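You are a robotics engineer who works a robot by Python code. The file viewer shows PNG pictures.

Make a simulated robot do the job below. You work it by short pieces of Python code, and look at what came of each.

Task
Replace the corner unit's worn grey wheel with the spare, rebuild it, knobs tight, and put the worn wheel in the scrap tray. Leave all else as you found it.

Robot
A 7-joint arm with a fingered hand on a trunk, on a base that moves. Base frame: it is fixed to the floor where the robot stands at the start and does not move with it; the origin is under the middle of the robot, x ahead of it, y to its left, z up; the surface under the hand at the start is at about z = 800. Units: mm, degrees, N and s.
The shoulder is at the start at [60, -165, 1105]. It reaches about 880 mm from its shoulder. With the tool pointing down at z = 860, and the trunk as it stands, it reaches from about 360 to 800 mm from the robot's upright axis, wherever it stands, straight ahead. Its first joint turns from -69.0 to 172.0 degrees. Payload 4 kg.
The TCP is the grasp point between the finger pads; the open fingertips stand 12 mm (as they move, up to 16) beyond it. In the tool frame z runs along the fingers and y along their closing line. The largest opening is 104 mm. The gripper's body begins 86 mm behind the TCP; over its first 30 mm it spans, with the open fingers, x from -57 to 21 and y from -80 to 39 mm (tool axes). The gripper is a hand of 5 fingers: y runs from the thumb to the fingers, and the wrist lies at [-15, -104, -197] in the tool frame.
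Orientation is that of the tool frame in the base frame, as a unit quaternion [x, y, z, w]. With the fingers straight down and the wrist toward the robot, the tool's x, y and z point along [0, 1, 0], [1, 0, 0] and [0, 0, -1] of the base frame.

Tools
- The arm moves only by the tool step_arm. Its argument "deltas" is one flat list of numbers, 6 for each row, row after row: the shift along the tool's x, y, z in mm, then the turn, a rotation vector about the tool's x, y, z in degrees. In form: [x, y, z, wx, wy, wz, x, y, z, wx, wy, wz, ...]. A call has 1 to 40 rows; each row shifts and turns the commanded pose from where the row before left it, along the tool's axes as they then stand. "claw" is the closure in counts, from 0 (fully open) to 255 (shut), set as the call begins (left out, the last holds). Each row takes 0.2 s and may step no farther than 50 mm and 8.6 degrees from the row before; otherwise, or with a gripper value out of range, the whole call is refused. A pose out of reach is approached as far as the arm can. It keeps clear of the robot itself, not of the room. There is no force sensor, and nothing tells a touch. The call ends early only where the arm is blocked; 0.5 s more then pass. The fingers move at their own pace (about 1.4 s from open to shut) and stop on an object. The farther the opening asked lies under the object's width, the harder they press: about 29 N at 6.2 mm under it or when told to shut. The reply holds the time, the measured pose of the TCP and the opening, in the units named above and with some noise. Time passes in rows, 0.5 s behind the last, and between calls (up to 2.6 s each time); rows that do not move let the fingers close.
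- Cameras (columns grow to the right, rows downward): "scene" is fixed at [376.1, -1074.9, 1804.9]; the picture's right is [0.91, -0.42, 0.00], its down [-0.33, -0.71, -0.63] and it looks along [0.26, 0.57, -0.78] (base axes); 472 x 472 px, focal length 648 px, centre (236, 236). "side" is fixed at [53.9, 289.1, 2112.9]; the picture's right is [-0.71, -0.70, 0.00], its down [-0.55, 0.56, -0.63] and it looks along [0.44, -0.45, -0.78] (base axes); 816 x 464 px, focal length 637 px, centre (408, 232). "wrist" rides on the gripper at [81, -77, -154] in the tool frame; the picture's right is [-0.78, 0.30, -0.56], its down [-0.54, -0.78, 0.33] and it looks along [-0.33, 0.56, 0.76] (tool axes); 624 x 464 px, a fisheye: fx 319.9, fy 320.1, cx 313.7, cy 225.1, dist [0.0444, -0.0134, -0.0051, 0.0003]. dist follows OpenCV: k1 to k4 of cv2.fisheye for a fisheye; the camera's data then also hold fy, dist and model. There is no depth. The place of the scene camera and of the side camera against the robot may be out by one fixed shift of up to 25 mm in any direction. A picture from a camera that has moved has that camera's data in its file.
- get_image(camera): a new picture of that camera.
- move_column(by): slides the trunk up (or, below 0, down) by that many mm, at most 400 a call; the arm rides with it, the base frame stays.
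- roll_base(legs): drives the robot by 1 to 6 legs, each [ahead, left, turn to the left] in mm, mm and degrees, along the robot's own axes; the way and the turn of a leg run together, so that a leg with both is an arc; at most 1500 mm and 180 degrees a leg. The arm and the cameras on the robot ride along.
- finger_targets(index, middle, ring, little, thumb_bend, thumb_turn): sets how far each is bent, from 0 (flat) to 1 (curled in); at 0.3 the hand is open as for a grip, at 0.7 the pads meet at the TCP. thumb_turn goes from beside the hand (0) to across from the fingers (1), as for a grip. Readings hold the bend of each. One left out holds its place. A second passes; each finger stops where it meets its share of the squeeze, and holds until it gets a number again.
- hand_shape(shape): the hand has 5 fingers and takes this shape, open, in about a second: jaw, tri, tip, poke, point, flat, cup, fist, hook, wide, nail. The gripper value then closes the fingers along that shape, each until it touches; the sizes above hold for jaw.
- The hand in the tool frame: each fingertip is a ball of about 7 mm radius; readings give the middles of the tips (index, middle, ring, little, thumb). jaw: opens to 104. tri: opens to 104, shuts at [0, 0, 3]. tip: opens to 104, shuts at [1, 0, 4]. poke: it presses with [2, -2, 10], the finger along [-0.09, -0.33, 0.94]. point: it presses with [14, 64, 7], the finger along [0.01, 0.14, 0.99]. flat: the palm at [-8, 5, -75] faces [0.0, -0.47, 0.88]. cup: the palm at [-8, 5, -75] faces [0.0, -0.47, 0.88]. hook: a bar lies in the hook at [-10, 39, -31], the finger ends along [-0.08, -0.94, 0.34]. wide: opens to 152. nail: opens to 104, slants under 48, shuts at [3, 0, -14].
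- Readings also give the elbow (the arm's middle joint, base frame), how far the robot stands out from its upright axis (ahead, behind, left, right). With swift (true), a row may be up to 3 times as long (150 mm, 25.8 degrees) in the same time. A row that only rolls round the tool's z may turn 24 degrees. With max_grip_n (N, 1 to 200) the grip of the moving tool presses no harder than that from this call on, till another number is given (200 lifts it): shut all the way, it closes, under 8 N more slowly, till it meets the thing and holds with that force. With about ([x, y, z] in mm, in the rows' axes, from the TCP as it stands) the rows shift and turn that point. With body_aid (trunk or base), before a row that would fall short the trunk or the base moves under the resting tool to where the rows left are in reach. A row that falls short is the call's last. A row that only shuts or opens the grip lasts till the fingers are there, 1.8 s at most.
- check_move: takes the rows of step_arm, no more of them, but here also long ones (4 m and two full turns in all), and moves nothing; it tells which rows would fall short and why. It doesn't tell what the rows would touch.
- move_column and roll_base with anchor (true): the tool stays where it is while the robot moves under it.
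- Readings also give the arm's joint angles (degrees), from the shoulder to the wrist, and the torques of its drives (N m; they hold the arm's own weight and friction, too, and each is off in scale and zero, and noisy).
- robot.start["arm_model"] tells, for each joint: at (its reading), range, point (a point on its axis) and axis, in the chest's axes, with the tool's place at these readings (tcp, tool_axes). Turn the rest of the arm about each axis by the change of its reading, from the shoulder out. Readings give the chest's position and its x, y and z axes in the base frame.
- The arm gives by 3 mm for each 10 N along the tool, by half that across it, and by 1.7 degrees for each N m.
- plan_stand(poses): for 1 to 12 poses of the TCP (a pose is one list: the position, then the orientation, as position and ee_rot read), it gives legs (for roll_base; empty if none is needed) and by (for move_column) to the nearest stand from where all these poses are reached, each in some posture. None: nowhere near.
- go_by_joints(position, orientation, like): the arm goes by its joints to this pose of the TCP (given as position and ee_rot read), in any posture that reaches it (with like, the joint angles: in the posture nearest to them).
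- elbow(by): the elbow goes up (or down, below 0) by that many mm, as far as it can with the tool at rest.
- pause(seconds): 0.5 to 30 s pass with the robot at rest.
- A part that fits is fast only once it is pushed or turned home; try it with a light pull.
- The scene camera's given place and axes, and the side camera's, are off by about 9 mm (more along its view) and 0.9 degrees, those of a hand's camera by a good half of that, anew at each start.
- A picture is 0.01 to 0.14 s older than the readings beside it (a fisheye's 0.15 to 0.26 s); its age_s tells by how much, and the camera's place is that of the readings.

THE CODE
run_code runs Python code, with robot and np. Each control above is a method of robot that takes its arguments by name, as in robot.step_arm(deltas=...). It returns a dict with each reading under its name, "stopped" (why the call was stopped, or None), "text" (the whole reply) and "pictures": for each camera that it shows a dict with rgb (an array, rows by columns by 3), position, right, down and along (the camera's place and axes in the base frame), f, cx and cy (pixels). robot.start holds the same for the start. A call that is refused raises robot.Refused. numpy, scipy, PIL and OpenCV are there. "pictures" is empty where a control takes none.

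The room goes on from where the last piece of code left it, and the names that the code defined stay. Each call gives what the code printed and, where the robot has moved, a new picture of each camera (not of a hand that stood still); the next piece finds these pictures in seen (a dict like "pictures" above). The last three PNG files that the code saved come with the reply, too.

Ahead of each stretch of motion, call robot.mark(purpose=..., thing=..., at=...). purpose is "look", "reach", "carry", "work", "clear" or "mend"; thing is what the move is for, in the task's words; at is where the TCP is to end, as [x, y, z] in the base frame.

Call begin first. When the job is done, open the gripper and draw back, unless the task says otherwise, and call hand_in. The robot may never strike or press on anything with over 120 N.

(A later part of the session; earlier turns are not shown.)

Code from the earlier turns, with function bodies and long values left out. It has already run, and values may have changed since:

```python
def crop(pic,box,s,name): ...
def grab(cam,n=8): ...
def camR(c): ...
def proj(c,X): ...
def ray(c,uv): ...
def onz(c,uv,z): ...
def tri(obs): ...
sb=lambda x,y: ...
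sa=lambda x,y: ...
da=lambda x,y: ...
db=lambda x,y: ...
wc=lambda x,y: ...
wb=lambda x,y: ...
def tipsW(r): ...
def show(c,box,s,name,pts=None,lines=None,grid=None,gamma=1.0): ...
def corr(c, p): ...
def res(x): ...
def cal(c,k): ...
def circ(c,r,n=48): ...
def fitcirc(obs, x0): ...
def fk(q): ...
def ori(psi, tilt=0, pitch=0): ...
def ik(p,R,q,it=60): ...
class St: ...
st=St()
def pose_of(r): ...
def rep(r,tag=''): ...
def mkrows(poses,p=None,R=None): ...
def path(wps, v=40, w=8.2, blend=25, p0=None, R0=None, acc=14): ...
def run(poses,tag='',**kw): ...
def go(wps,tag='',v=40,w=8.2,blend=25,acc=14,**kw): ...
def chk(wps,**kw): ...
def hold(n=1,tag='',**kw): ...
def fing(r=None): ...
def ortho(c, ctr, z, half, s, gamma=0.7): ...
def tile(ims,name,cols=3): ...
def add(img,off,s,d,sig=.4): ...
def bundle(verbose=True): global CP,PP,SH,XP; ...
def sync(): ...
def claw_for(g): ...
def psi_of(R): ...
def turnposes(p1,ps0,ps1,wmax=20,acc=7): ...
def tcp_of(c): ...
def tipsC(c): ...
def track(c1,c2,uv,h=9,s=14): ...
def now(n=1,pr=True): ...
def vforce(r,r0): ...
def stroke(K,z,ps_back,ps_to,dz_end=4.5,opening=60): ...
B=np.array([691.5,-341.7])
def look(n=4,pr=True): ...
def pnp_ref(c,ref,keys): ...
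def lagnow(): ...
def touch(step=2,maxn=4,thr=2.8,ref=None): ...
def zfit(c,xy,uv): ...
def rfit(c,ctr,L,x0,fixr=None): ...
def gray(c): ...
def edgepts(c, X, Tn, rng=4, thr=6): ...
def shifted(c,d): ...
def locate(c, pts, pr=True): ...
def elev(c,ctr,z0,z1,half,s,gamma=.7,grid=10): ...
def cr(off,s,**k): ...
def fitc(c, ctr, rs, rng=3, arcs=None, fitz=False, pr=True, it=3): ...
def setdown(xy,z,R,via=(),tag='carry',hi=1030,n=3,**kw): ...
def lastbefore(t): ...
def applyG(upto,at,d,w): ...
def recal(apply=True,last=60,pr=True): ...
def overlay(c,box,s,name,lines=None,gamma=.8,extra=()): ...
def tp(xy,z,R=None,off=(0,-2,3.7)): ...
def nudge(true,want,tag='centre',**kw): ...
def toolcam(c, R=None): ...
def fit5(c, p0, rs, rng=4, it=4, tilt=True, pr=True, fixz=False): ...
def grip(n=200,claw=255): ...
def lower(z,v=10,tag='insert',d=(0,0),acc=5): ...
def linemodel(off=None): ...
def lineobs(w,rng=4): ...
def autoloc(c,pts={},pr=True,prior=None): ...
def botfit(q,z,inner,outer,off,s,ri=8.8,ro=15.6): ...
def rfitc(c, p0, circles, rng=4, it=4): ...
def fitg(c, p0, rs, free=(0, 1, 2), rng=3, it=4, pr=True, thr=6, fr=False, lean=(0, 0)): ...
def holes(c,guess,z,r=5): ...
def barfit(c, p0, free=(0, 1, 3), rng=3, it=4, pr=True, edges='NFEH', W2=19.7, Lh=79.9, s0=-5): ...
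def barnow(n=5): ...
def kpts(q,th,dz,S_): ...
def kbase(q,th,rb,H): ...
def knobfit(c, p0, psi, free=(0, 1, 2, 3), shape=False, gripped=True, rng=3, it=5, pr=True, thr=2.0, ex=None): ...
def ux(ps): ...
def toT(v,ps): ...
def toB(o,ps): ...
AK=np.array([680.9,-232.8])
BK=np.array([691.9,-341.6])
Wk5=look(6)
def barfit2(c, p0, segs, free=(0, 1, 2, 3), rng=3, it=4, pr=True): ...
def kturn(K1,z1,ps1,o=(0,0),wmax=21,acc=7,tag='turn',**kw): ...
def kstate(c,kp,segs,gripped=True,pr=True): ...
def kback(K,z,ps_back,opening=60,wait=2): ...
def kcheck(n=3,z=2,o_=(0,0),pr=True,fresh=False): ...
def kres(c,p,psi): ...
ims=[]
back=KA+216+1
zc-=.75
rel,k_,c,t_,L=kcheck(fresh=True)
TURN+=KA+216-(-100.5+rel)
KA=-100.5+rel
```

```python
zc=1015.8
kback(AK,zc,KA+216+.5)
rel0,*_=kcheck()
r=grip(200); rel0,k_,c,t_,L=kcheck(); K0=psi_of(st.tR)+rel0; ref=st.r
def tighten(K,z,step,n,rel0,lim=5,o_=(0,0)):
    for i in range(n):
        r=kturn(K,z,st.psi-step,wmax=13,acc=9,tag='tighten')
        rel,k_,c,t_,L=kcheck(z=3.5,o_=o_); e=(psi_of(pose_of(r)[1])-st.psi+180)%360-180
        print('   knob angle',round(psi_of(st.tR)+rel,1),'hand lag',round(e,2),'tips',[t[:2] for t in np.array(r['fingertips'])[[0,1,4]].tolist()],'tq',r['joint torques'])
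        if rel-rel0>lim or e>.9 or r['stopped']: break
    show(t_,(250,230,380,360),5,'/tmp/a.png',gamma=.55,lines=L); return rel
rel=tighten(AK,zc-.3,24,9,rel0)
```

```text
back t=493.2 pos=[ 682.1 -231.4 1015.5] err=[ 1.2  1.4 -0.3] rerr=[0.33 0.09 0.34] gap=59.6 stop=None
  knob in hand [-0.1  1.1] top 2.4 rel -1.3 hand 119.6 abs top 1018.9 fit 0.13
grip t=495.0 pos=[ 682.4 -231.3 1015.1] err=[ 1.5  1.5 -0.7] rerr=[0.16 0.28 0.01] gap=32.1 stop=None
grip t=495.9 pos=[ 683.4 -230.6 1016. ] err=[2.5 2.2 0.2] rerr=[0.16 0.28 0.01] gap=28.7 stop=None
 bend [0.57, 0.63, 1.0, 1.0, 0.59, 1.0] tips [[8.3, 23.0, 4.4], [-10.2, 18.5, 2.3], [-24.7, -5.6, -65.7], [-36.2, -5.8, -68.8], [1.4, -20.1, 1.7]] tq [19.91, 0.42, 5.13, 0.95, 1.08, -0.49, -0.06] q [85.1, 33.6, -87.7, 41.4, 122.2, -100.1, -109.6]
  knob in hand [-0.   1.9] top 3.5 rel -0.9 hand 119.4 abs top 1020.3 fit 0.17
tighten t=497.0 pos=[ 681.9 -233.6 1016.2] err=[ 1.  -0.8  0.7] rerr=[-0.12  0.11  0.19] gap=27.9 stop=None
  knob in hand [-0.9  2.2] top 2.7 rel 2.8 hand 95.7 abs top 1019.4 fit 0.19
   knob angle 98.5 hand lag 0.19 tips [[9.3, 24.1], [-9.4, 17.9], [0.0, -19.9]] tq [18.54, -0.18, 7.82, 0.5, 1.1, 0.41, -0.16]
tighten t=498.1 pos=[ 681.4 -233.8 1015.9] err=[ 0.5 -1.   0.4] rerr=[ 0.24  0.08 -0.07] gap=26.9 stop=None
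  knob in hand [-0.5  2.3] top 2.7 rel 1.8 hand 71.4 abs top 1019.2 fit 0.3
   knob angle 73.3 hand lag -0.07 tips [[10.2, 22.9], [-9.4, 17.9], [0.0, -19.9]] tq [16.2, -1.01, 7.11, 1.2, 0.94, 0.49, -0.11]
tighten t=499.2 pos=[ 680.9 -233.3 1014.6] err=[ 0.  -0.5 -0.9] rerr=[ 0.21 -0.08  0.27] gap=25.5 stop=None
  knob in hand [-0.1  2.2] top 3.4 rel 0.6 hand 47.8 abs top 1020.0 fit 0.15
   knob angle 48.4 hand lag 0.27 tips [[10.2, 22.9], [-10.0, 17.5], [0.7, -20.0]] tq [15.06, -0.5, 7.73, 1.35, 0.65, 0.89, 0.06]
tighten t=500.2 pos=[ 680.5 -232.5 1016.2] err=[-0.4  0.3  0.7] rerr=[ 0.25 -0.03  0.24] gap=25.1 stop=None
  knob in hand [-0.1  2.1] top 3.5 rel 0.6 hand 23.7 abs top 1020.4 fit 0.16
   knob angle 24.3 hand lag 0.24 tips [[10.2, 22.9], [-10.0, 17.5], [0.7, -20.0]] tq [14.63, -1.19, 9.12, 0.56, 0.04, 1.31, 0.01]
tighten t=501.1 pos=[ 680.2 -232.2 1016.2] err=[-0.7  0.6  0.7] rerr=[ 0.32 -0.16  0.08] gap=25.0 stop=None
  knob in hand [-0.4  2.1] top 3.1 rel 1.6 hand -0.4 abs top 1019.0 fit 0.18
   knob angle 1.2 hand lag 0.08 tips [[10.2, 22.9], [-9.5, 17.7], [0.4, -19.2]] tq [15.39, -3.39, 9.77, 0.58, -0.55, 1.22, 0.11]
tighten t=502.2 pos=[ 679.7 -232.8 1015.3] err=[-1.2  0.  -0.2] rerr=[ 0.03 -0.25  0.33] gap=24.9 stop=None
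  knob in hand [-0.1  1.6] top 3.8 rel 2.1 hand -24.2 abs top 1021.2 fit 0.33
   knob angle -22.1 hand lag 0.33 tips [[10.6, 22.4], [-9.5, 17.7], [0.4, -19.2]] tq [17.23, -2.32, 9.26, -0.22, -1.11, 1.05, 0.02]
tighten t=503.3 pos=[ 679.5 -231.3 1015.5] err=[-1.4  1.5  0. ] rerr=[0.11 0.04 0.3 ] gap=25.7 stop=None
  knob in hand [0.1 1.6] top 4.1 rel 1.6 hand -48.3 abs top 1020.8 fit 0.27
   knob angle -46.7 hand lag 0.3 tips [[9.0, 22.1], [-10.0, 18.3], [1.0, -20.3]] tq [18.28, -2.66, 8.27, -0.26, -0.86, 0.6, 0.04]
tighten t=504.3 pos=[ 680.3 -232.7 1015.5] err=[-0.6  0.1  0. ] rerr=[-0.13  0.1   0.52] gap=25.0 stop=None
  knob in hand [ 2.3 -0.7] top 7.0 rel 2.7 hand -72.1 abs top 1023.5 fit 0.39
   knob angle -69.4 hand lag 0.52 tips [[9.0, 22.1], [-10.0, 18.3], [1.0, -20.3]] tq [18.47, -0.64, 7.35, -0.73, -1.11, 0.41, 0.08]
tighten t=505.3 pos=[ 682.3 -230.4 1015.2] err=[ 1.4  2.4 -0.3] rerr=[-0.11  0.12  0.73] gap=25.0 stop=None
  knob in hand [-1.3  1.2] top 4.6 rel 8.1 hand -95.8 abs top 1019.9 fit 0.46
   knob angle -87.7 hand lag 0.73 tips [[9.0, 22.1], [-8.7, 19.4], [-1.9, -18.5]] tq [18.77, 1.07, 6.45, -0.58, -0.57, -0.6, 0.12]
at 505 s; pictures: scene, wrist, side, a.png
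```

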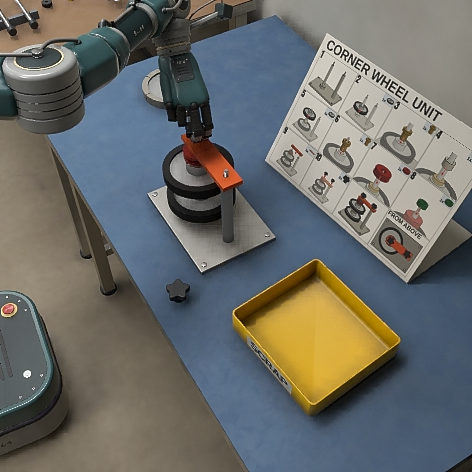

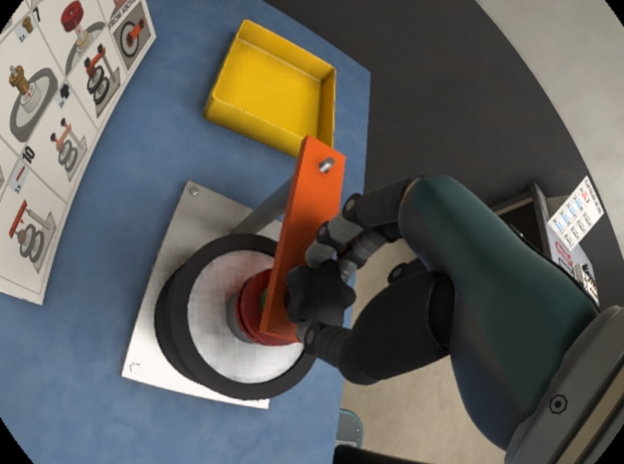

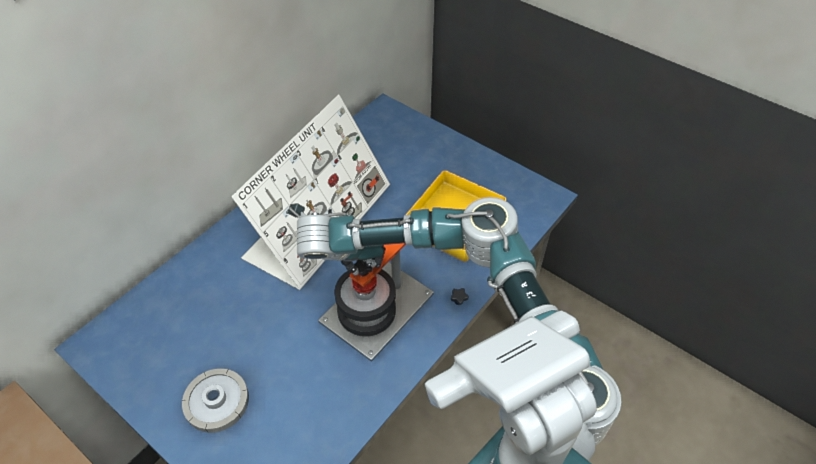

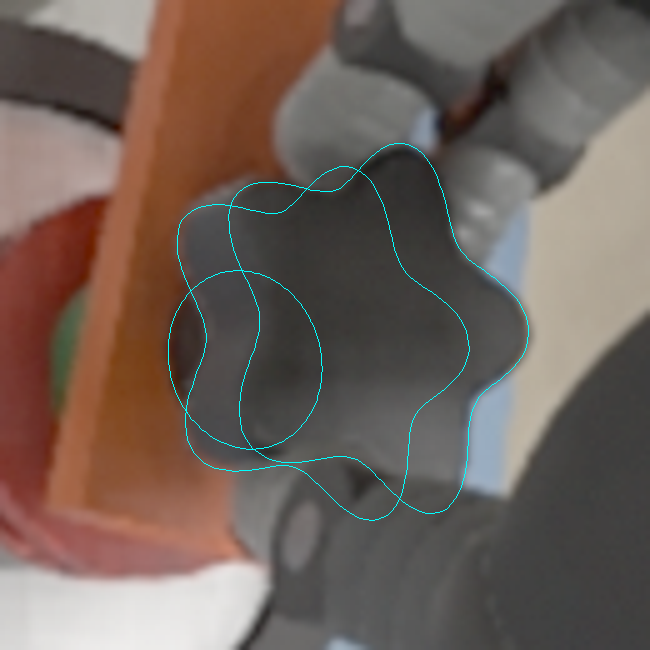

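```python
def kabs(n=6):
    rel,k_,c,t_,L=kcheck(n,z=4,fresh=True); e=(psi_of(pose_of(st.r)[1])-st.psi+180)%360-180
    print('   knob angle',round(psi_of(st.tR)+rel,1),'hand lag',round(e,2),round((psi_of(st.tR)-st.psi+180)%360-180,2),'tips',st.r['fingertips'],'tq',st.r['joint torques']); return rel,k_,c,t_,L
rel,k_,Wt0,t0,L0=kabs(); K_a=psi_of(st.tR)+rel
r=kturn(AK,st.p[2],st.psi-8,wmax=4,acc=4,tag='tighten')
rel,k_,Wt1,t1,L1=kabs()
tile([show(t0,(250,230,380,360),5,'/tmp/x.png',gamma=.55,lines=L0),show(t1,(250,230,380,360),5,'/tmp/x.png',gamma=.55,lines=L1)],'/tmp/a.png',2)
```

```text
knob in hand [-0.8  0.8] top 5.0 rel 8.3 hand -95.7 abs top 1020.4 fit 0.47
   knob angle -87.4 hand lag 0.73 0.83 tips [[9.0, 22.1, 3.6], [-8.7, 19.4, 4.5], [-25.1, -4.3, -64.4], [-36.7, -5.5, -69.6], [-1.7, -20.5, 1.7]] tq [18.75, 2.51, 5.84, -0.47, -0.42, -1.09, 0.08]
tighten t=506.9 pos=[ 682.  -230.8 1015.1] err=[ 1.1  2.  -0.4] rerr=[0.03 0.23 1.02] gap=25.3 stop=None
  knob in hand [0.2 0.3] top 5.9 rel 8.8 hand -103.6 abs top 1022.4 fit 0.4
   knob angle -94.7 hand lag 1.02 0.99 tips [[9.7, 22.1, 2.7], [-9.6, 19.1, 2.9], [-25.1, -4.3, -64.4], [-36.7, -5.5, -69.6], [-1.7, -20.5, 1.7]] tq [18.62, 2.82, 5.65, -0.76, -0.43, -1.15, 0.17]
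at 507 s; pictures: scene, wrist, side, x.png, a.png
```

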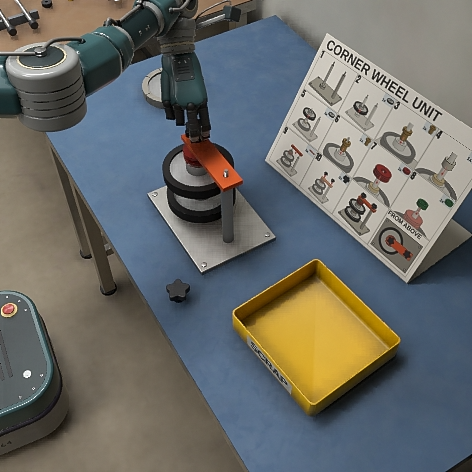

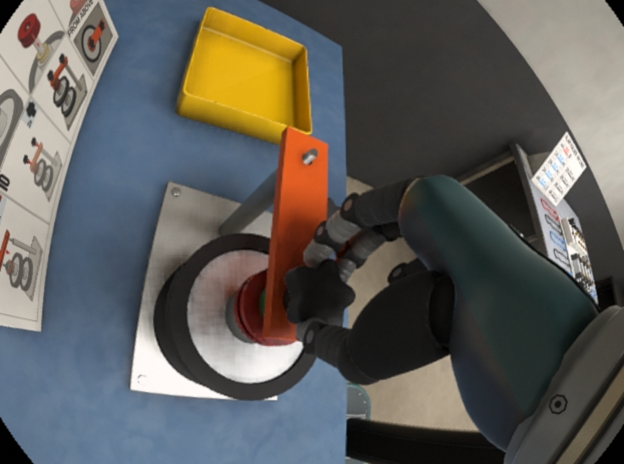

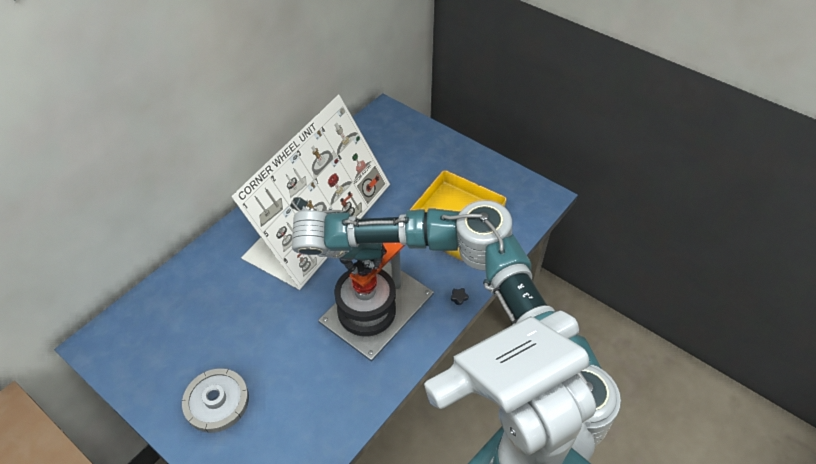

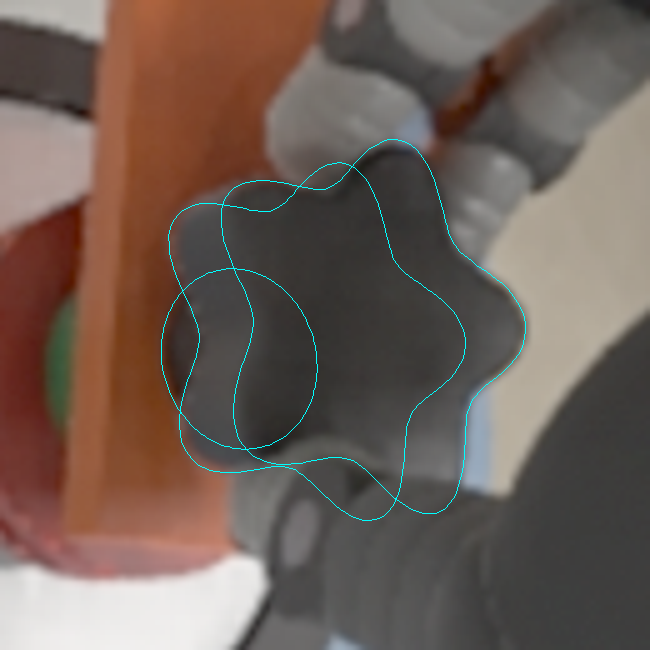

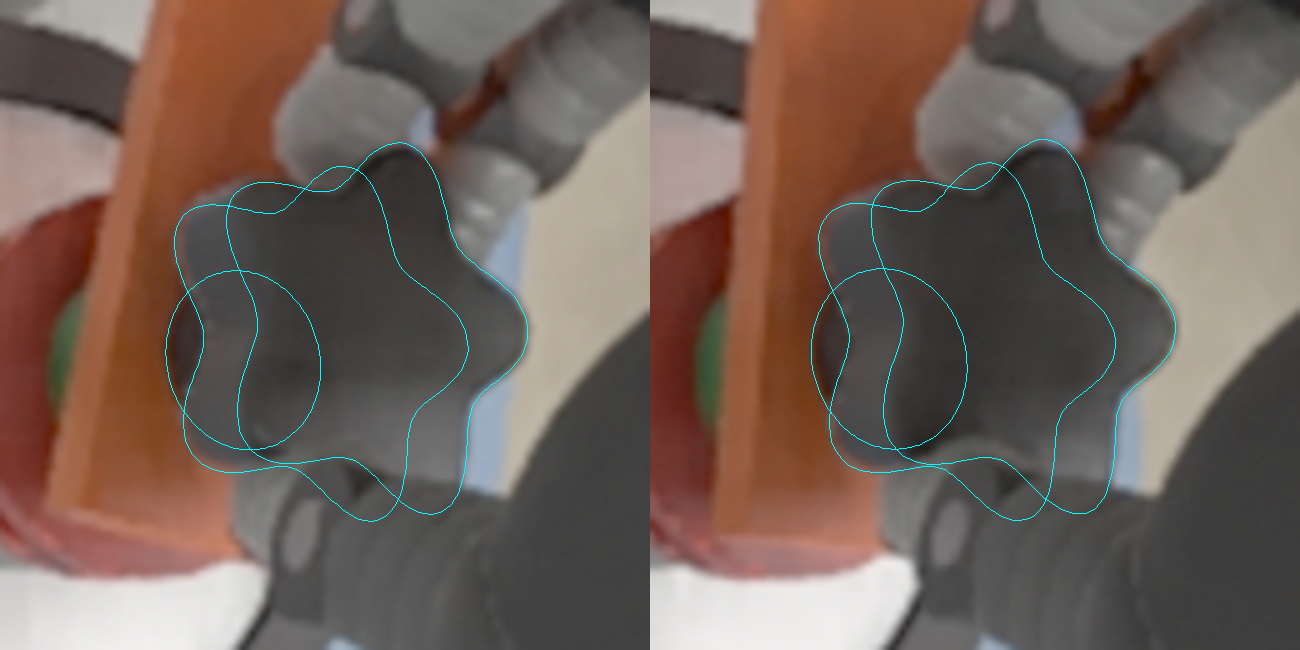

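```python
print([j['range'] for j in robot.start['arm_model']['joints']] if 'joints' in robot.start['arm_model'] else robot.start['arm_model'].keys(), st.r['joint angles'])
rows=mkrows([(st.p,ori(st.psi-8*i)) for i in range(1,6)])
print(robot.check_move(deltas=[round(float(a),4) for a in np.ravel(rows)])['text'])
r=kturn(AK,st.p[2],st.psi-8,wmax=4,acc=4,tag='tighten')
rel,k_,Wt2,t2,L2=kabs()
tile([show(t1,(250,230,380,360),5,'/tmp/x.png',gamma=.55),show(t2,(250,230,380,360),5,'/tmp/x.png',gamma=.55)],'/tmp/a.png',2)
```

```text
dict_keys(['at', 'range', 'point', 'axis', 'slides', 'tcp', 'tool_axes']) [89.0, 30.1, -96.7, 71.1, 69.2, -112.8, 141.5]
every row is in reach
fingertips at the last pose, as now bent (base frame): [[669.0, -253.0, 1013.0], [661.0, -236.0, 1013.0], [670.0, -210.0, 1081.0], [665.0, -199.0, 1086.0], [697.0, -219.0, 1014.0]]
tighten t=508.4 pos=[ 682.2 -231.9 1015.9] err=[1.3 0.9 0.4] rerr=[0.07 0.34 1.01] gap=22.2 stop=None
  knob in hand [-1.   0.6] top 3.8 rel 10.9 hand -111.3 abs top 1021.3 fit 0.42
   knob angle -100.5 hand lag 1.14 1.23 tips [[10.8, 20.9, 4.4], [-8.4, 17.7, 3.7], [-25.1, -4.3, -64.4], [-36.7, -5.5, -69.6], [-1.0, -19.5, 3.4]] tq [19.54, 1.7, 5.53, -1.41, -0.68, -0.68, 0.32]
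at 509 s; pictures: scene, wrist, side, x.png, a.png
```

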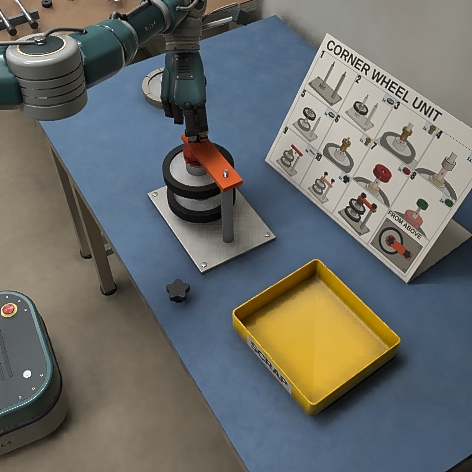

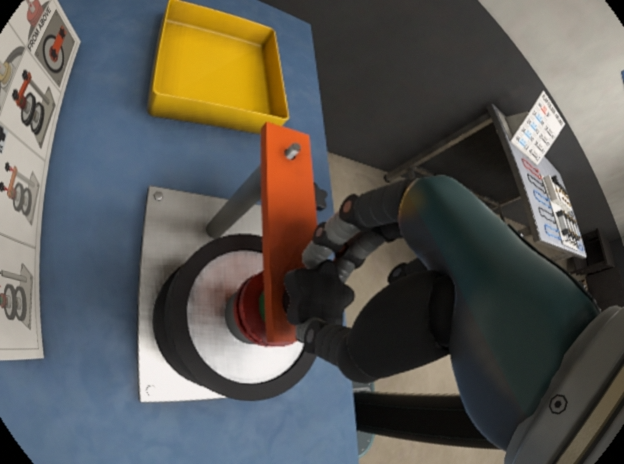

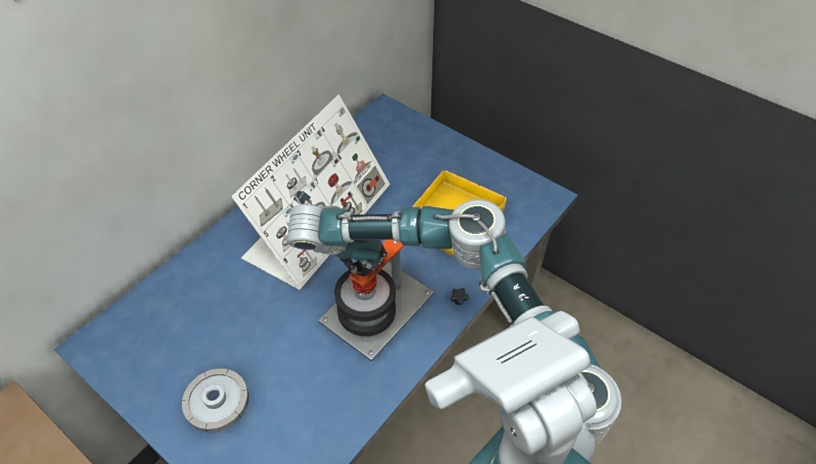

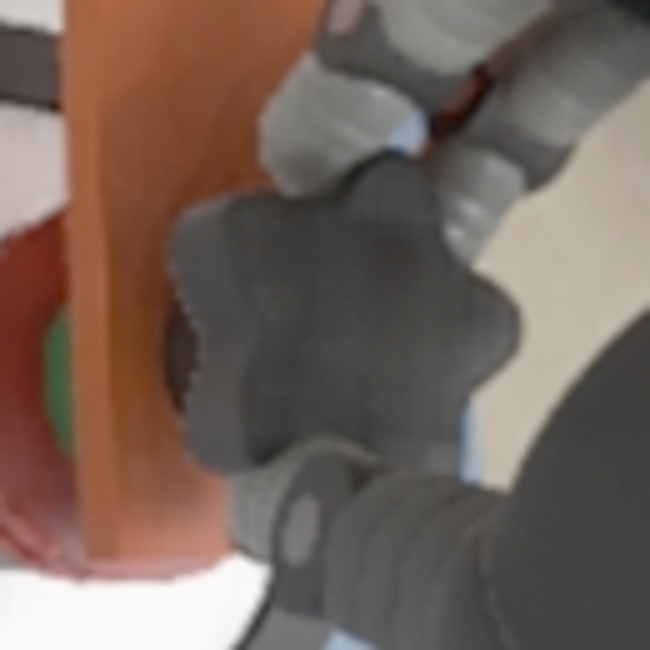

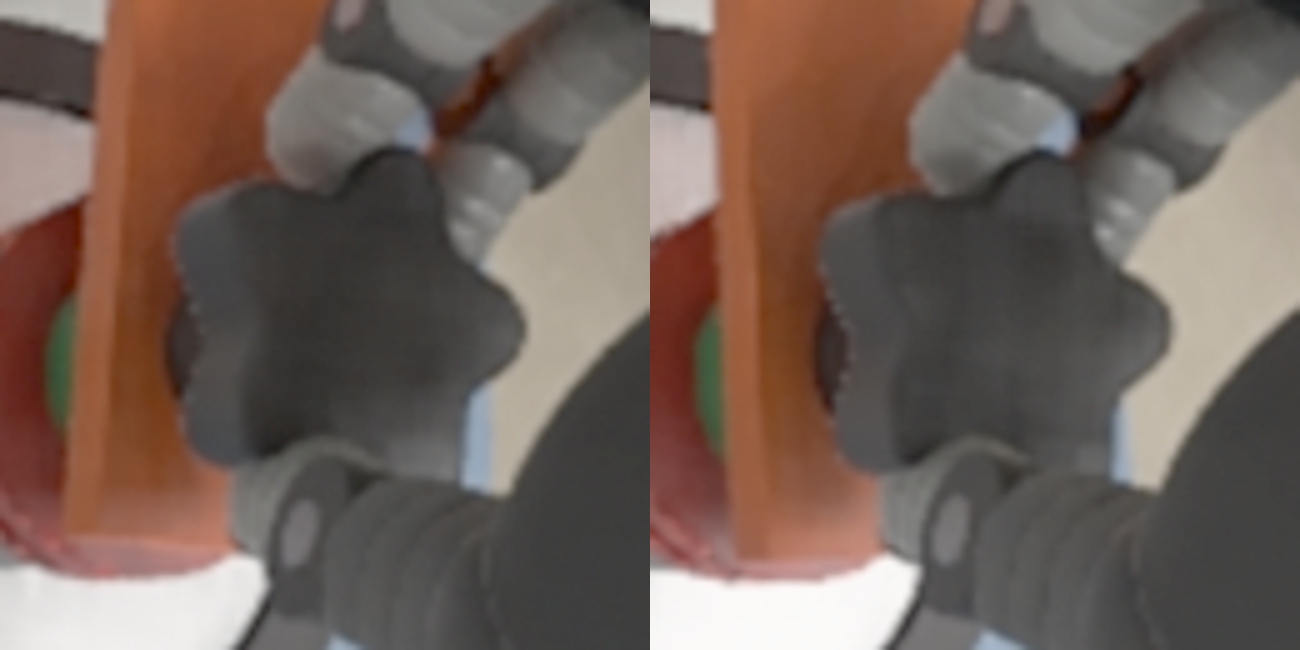

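```python
Kprev=psi_of(st.tR)+rel; ims=[]
for i in range(3):
    r=kturn(AK,st.p[2],st.psi-8,wmax=4,acc=4,tag='tighten')
    rel,k_,Wt2,t2,L2=kabs(); Kn=psi_of(st.tR)+rel; print('  gave',round(Kprev-Kn,1)); ims.append(show(t2,(250,230,380,360),4,'/tmp/x.png',gamma=.55,lines=L2[:1]))
    g_=Kprev-Kn; Kprev=Kn
    if g_<3.5 or rel>17 or r['stopped']: break
tile(ims,'/tmp/a.png',3)
```

```text
tighten t=509.9 pos=[ 681.7 -231.8 1015.9] err=[0.8 1.  0.4] rerr=[0.03 0.11 1.5 ] gap=21.0 stop=None
  knob in hand [0.3 0.1] top 4.9 rel 12.0 hand -119.0 abs top 1021.4 fit 0.37
   knob angle -107.0 hand lag 1.5 1.53 tips [[12.1, 19.8, 3.6], [-9.6, 18.9, 4.3], [-25.1, -4.3, -64.4], [-36.7, -5.5, -69.6], [-1.0, -19.5, 3.4]] tq [20.09, 2.09, 5.07, -1.39, -0.64, -0.83, 0.38]
  gave 6.5
tighten t=511.4 pos=[ 680.4 -231.3 1016.4] err=[-0.5  1.5  0.9] rerr=[-0.07  0.15  1.12] gap=18.2 stop=None
  knob in hand [0.4 0.7] top 4.1 rel 18.0 hand -127.3 abs top 1021.9 fit 0.54
   knob angle -109.4 hand lag 1.12 1.24 tips [[15.9, 12.4, 2.7], [-8.8, 17.1, 5.4], [-25.1, -4.3, -64.4], [-36.7, -5.5, -69.6], [-2.9, -18.2, 3.6]] tq [20.87, 1.19, 5.18, -2.2, -0.67, -0.65, 0.38]
  gave 2.3
at 512 s; pictures: scene, wrist, side, x.png, a.png
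```

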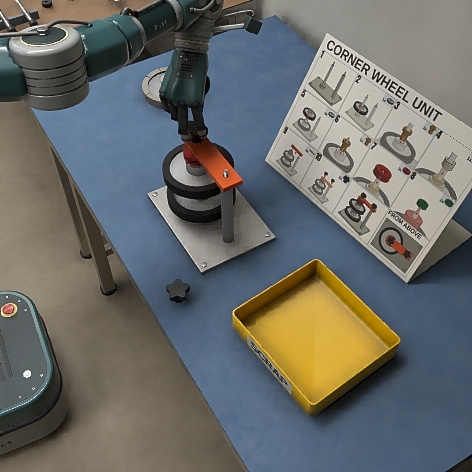

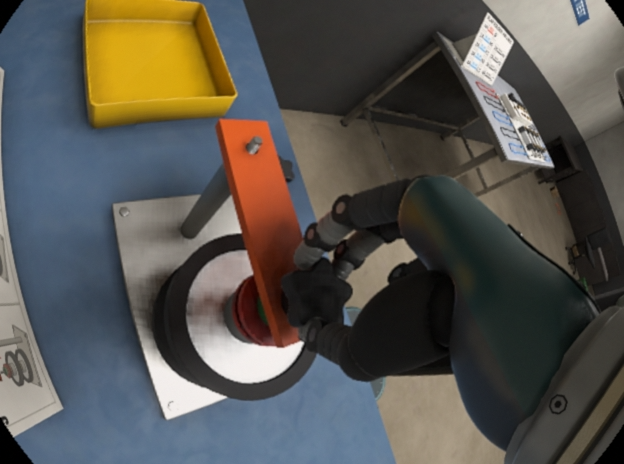

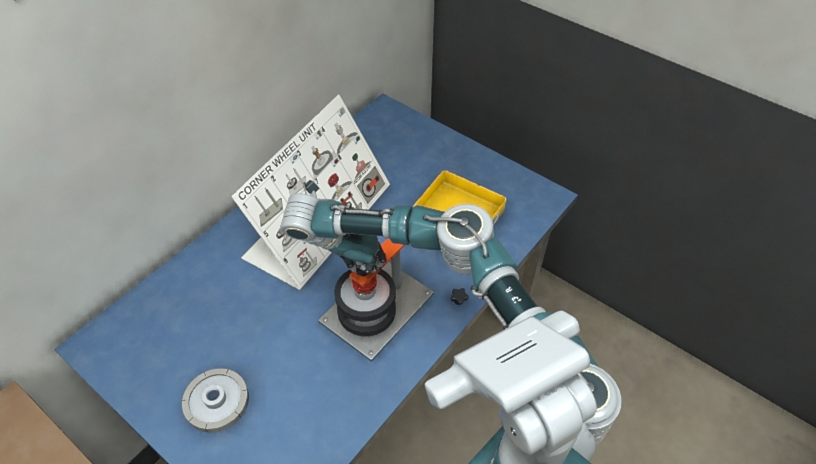

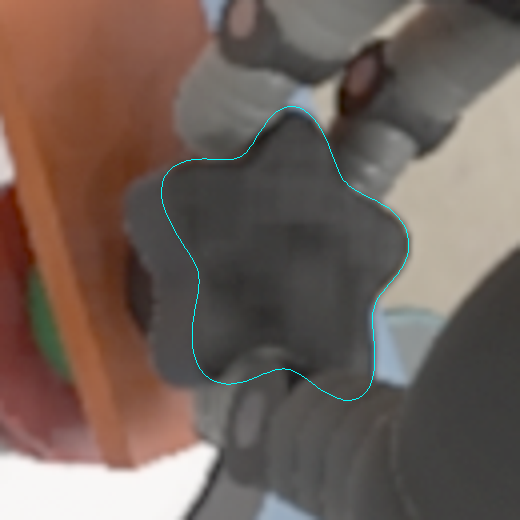

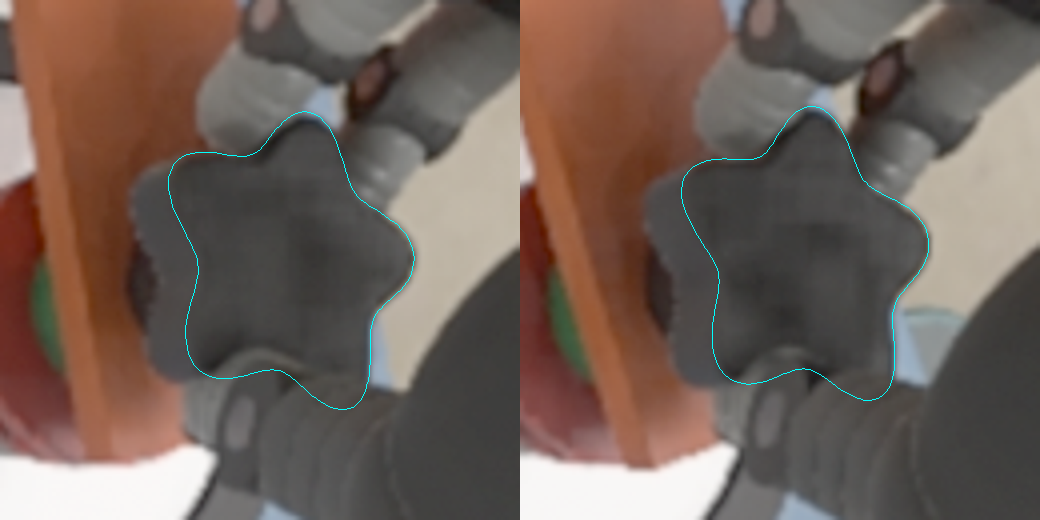

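```python
robot.mark(purpose='clear',thing='knob',at=[681,-233,1045])
r=run([(st.p.copy(),ori(st.psi+3)),(st.p+[0,0,.5],ori(st.psi+6)),(st.p+[0,0,1],ori(st.psi+7))],'open',claw=claw_for(62)); st.psi=psi_of(st.R); fing()
WtA=now(4,False); tA=toolcam(WtA); ps=psi_of(st.tR); kA_,LA=knobfit(tA,[0,0,4,-109],ps,gripped=False)
show(tA,(250,230,380,360),4,'/tmp/b.png',gamma=.55,lines=LA[:1])
robot.mark(purpose='reach',thing='knob',at=[554.5,-422.3,826])
wps=[(np.r_[st.p[:2],1056],ori(-116),25),(np.array([600,-345,1048]),ori(-52)),(np.array([555,-422.3,965]),ori(-12)),(np.array([555,-422.3,858]),ori(-5),28)]
chk(wps)
r=go(wps,'reach',blend=20); st.psi=psi_of(st.R)
Wm2=look(6); t_=toolcam(Wm2); ps=psi_of(st.tR)
m2,L=knobfit(t_,[0,0,830-st.t[2],-5],ps,gripped=False,rng=4)
show(t_,(230,250,340,350),7,'/tmp/a.png',gamma=.55,lines=L)
```

```text
open t=513.3 pos=[ 681.4 -231.1 1016.6] err=[0.5 1.7 0.1] rerr=[0.06 0.22 0.36] gap=58.4 stop=None
 bend [0.46, 0.46, 0.97, 0.98, 0.5, 1.0] tips [[9.3, 38.2, 4.0], [-9.1, 37.6, 4.5], [-25.0, -7.7, -59.2], [-37.1, -8.4, -63.8], [0.5, -38.6, 3.6]] tq [20.3, 0.69, 5.29, -0.78, -0.38, -0.49, -0.09] q [91.6, 25.4, -102.9, 60.0, 81.4, -113.8, 153.2]
  knob [  -1.68    0.83    1.88 -108.16    0.      0.  ]  rel 13.0 n [93, 52] med 0.17 | base [ -1.68   0.83 -27.12]
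20 every row is in reach
fingertips at the last pose, as now bent (base frame): [[595.0, -416.0, 854.0], [594.0, -435.0, 854.0], [547.0, -447.0, 916.0], [545.0, -459.0, 922.0], [518.0, -419.0, 855.0]]
reach t=517.7 pos=[ 554.7 -422.2  859. ] err=[-0.3  0.1  1. ] rerr=[-0.08 -0.08  0.38] gap=60.4 stop=None
  look read-cmd [-0.3 -0.1  1. ] cam-cmd [ 0.31 -0.34  2.73] rot [-0.2   0.06  0.4 ]
  knob [ -1.44  -0.89 -30.32  -4.68   0.     0.  ]  rel -0.1 n [96, 67] med 0.1 | base [ -1.44  -0.89 -59.32]
at 518 s; pictures: scene, wrist, side, b.png, a.png
```

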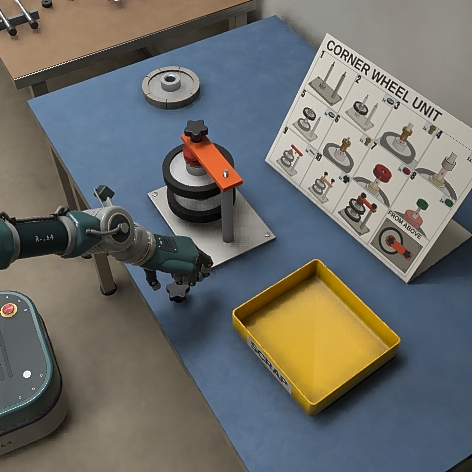

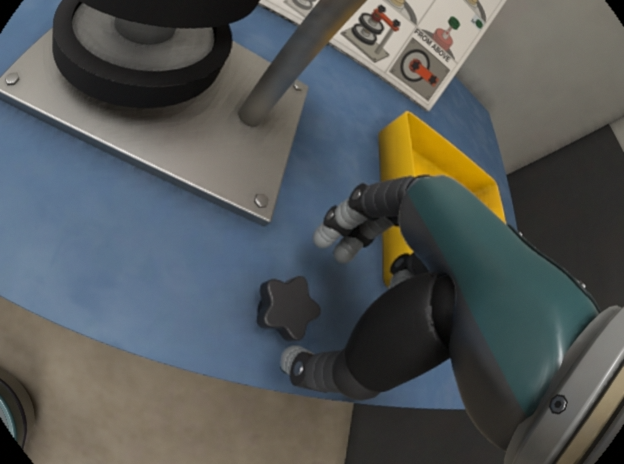

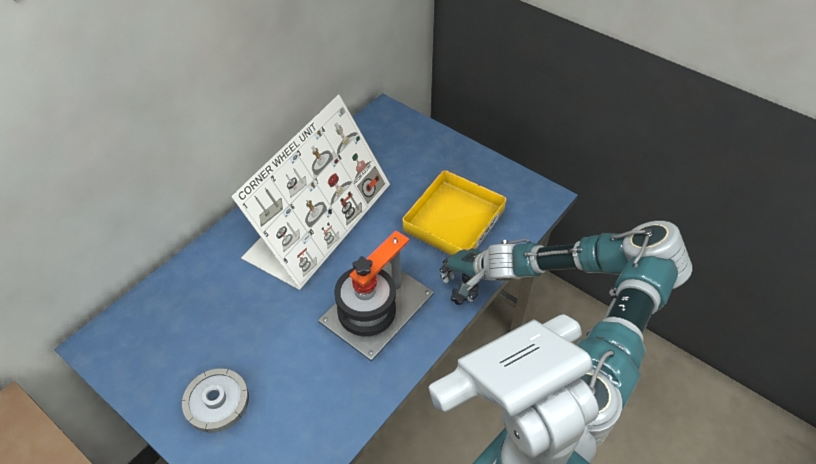

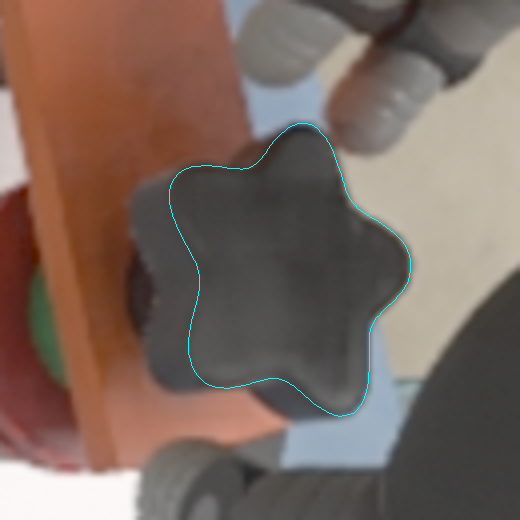

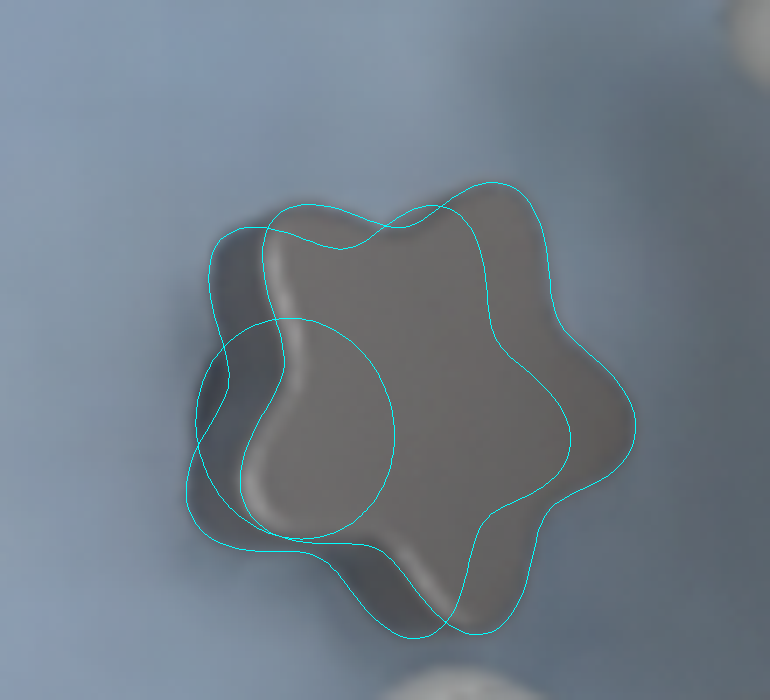

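```python
r=go([(np.r_[st.p[:2]+[1.0,-.7],824.8],ori(-5),14)],'reach',acc=6)
Wm3=look(4); ps=psi_of(st.tR); m3,L=knobfit(toolcam(Wm3),[-2.4,0,2.5,-5],ps,gripped=False)
if abs(m3[2]-2.8)<2.4 and np.linalg.norm(m3[:2]-[-2.4,0])<2.6:
    r=grip(9); Wm4=now(4); t_=toolcam(Wm4)
    m4,L=knobfit(t_,m3[:4],ps); m4f,L=knobfit(t_,m4[:4],ps,free=(0,1,2,3,4,5))
    show(t_,(260,240,380,360),6,'/tmp/a.png',gamma=.55,lines=L)
```

```text
reach t=519.4 pos=[ 557.6 -423.7  824. ] err=[ 1.6 -0.7 -0.8] rerr=[-0.25 -0.07  0.38] gap=60.4 stop=None
  look read-cmd [ 1.6 -0.6 -0.6] cam-cmd [ 0.24 -0.43  2.37] rot [-0.16 -0.02  0.42]
  knob [-2.31  0.98  3.28 -4.3   0.    0.  ]  rel 0.3 n [96, 57] med 0.19 | base [ -2.31   0.98 -25.72]
grip t=521.7 pos=[ 557.5 -423.7  824.2] err=[ 1.5 -0.7 -0.6] rerr=[-0.08 -0.08  0.38] gap=32.6 stop=None
grip t=522.6 pos=[ 557.6 -423.7  824.1] err=[ 1.6 -0.7 -0.7] rerr=[-0.08 -0.08  0.38] gap=31.4 stop=None
 bend [0.58, 0.62, 1.0, 1.0, 0.57, 1.0] tips [[9.0, 23.0, 4.0], [-8.5, 19.4, 2.9], [-25.6, -6.5, -64.2], [-36.2, -5.7, -68.2], [-0.3, -25.2, 2.8]] tq [9.25, 2.01, 6.22, 0.28, -0.23, 0.43, -0.07] q [83.5, 78.1, -124.1, 96.1, 37.5, -21.9, 64.2]
  true [ 556.24 -423.43  827.18] true-cmd [ 0.24 -0.43  2.38] rot [-0.16 -0.02  0.41]
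  knob [-2.06  0.99  3.74 -0.57  0.    0.  ]  rel 4.0 n [46, 21] med 0.13 | base [ -2.06   0.99 -25.26]
  knob [-1.68  0.79  3.01 -1.21 -1.52  1.05]  rel 3.4 n [46, 22] med 0.11 | base [ -2.21   0.03 -25.97]
at 523 s; pictures: scene, wrist, side, a.png
```

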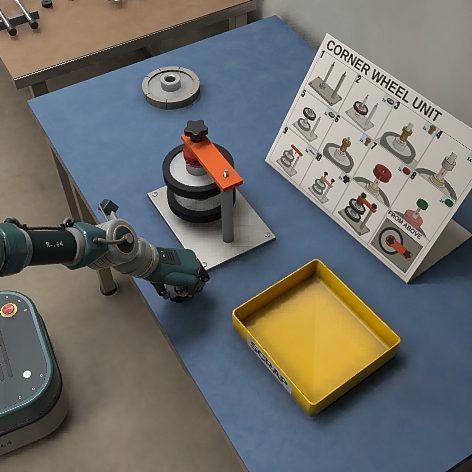

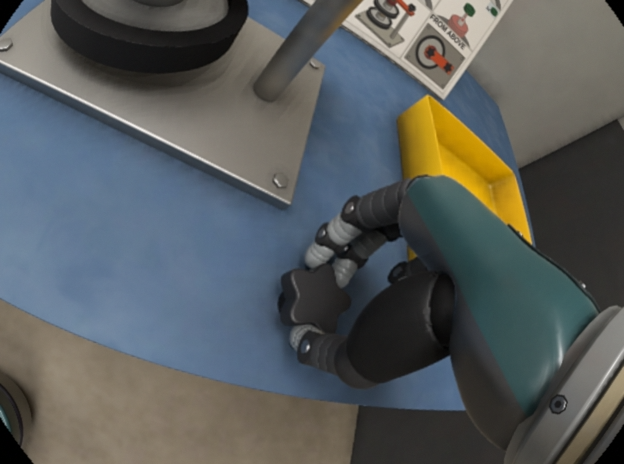

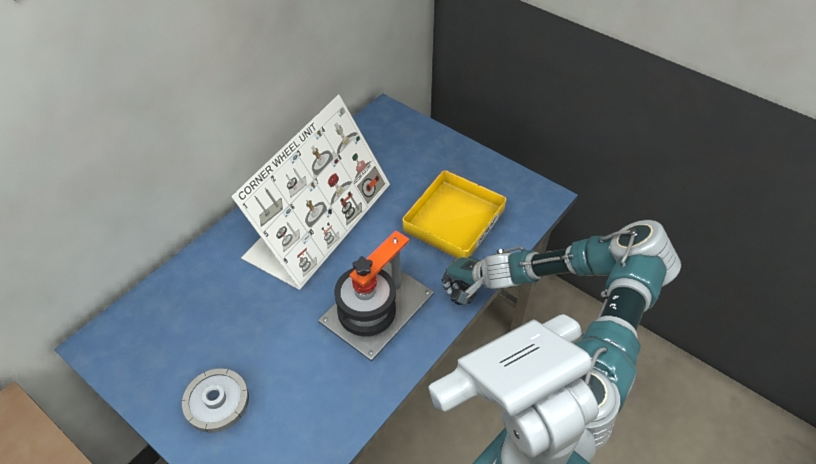

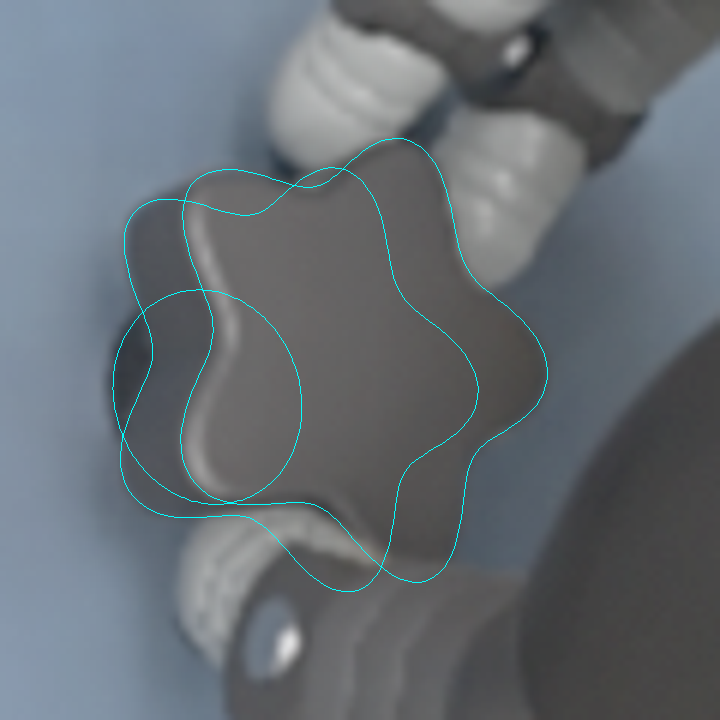

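```python
o=toT(m4,ps); print(o)
tgt=BK+[-.8,.6]-toB(o,96.5)
wps=[(np.r_[st.p[:2],850],st.R,12),(np.r_[st.p[:2],965],ori(22),30),(np.array([612,-388,1050]),ori(58)),(np.r_[tgt,1053],ori(92)),(np.r_[tgt,1033.5],ori(96.5),10)]
chk(wps)
robot.mark(purpose='carry',thing='knob',at=[*map(float,tgt),1021])
r=go(wps,'carry',blend=20); fing(); st.psi=psi_of(st.R)
Wm5=look(6); t_=toolcam(Wm5); ps=psi_of(st.tR); T5=tcp_of(Wm5)[0]
m5,L=knobfit(t_,[*toB(o,ps),3.5,ps+4],ps); m5f,L=knobfit(t_,m5[:4],ps,free=(0,1,2,3,4,5))
segsB=[((-20,-76),(-20,25)),((-17,-80),(10,-80))]
bb,hA,hB,L2=barfit2(t_,[*(np.array([686,-287.3,992])-T5),5.8],segsB,free=(0,1),rng=4)
wm5=autoloc(Wm5)
show(t_,(200,180,380,380),5,'/tmp/a.png',gamma=.55,lines=L+L2+[circ(hB,4.8)])
```

```text
[ 0.83 -2.13]
18 every row is in reach
fingertips at the last pose, as now bent (base frame): [[681.0, -316.0, 1030.0], [699.0, -318.0, 1031.0], [718.0, -341.0, 1098.0], [729.0, -340.0, 1103.0], [695.0, -363.0, 1031.0]]
carry t=527.5 pos=[ 692.5 -337.  1034.3] err=[0.82 1.79 0.8 ] rerr=[-0.01  0.11  0.15] gap=29.4 stop=None
 bend [0.58, 0.61, 1.0, 1.0, 0.58, 1.0] tips [[9.0, 23.0, 4.0], [-8.5, 19.4, 2.9], [-25.2, -4.8, -65.7], [-36.8, -4.9, -69.7], [-0.3, -25.2, 2.8]] tq [19.2, 0.4, 4.49, -1.04, 0.87, -0.13, -0.06] q [91.6, 39.9, -102.3, 31.8, 135.6, -95.1, -105.2]
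  look read-cmd [0.92 1.79 0.7 ] cam-cmd [1.1  0.62 2.7 ] rot [-0.13  0.08  0.18]
  knob [ 0.45 -1.25  0.96 99.25  0.    0.  ]  rel 2.6 n [45, 22] med 0.17 | base [  0.45  -1.25 -28.04]
  knob [ 0.54 -0.67 -0.06 97.85 -1.   -3.19]  rel 1.2 n [46, 24] med 0.17 | base [  2.16  -1.18 -29.01]
  bar [ -7.26  48.88 -44.2    5.8 ] A [-12.82 103.6  -44.2 ] B [ -1.7   -5.83 -44.2 ] [(50, 0.01), (13, -0.04)]
  autoloc shift [-1.35  1.09 -1.33] tcp [ 691.43 -337.08 1034.87] sd [0.15 0.71 0.44] [(0, 3), (1, 7), (3, 24), (4, 15)] med 0.14
at 528 s; pictures: scene, wrist, side, a.png
```

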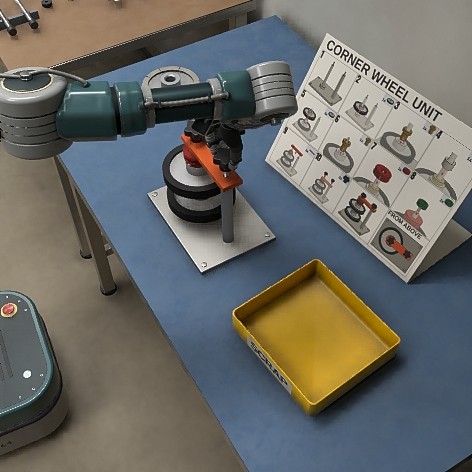

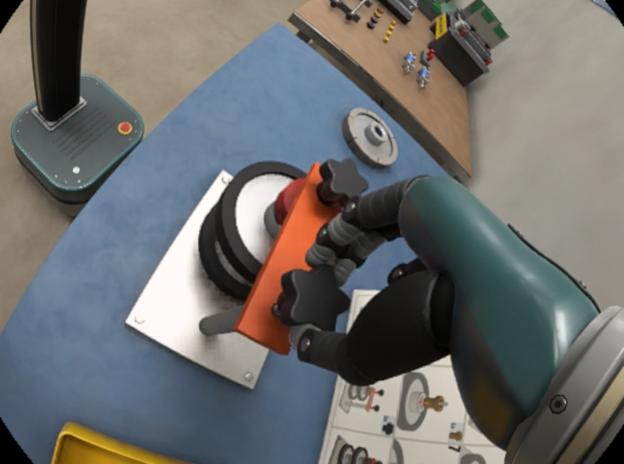

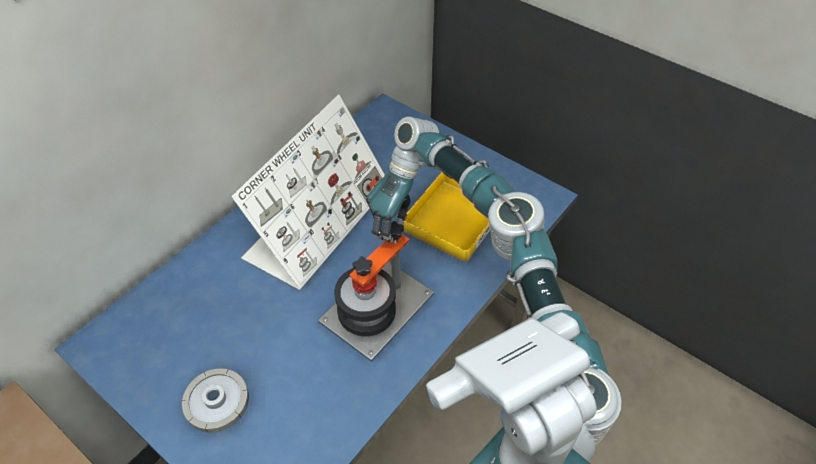

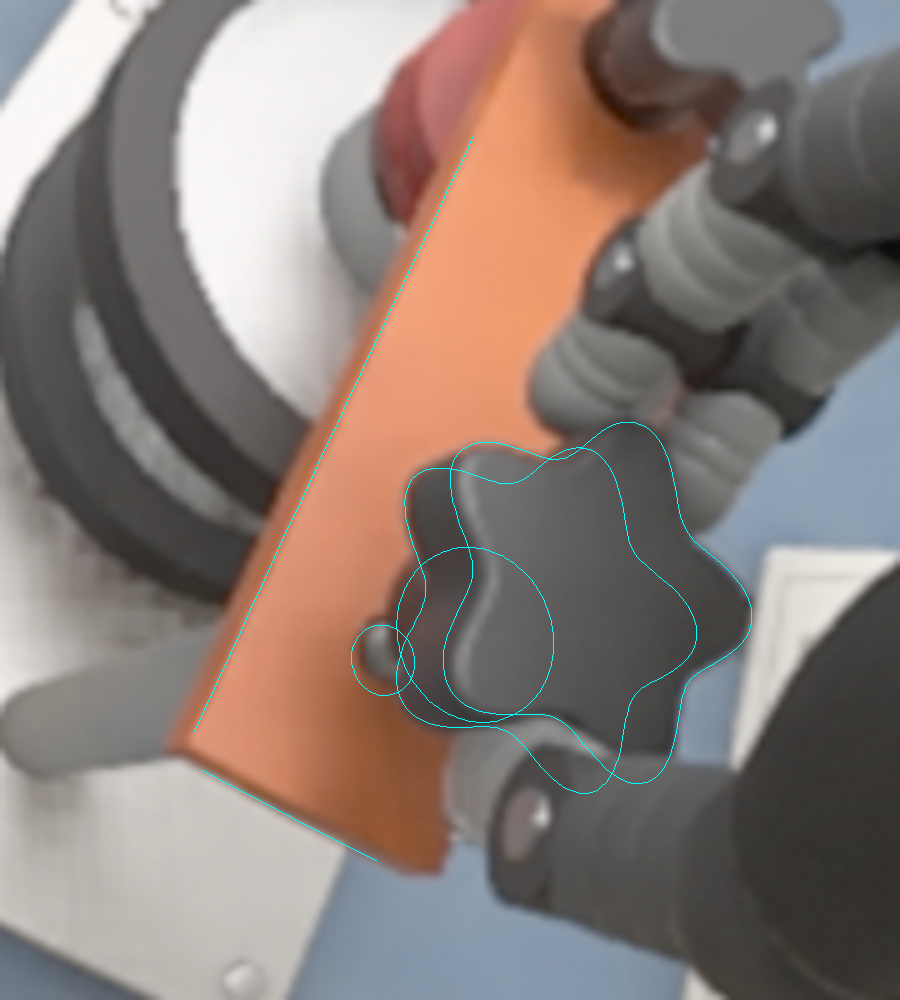

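```python
zb=992-(T5[2]+wm5['tcp'][2])/2; print(zb)
hb,Lh=fitg(t_,[-1,-3.5,zb],[(0,4.9,110,290)],free=(0,1),rng=2,thr=3)
# the same on the first knob's hover picture, where the stud was found at (0.6,-0.9)
ha,Lha=fitg(toolcam(Wk5),[0,-1.5,-48.4],[(0,4.9,130,310)],free=(0,1),rng=2,thr=3)
print('plate-based',B-wm5['tcp'][:2],'reading-based',BK-np.array(st.r['position'][:2]),BK-T5[:2])
tile([show(t_,(260,290,310,335),14,'/tmp/x.png',gamma=.55,lines=Lh+[circ(hb[:3],4)]),show(toolcam(Wk5),(260,290,310,335),14,'/tmp/x.png',gamma=.55,lines=Lha+[circ(ha[:3],4)])],'/tmp/a.png',2)
```

```text
-43.533035026469406
  fitg [ -1.17  -2.68 -43.53   0.     0.  ]  n [35] med 0.27
  fitg [  1.3   -1.29 -48.4    0.     0.  ]  n [33] med 0.15
plate-based [ 0.07 -4.62] reading-based [-0.7 -4.6] [-0.88 -3.44]
at 528 s; pictures: x.png, a.png
```

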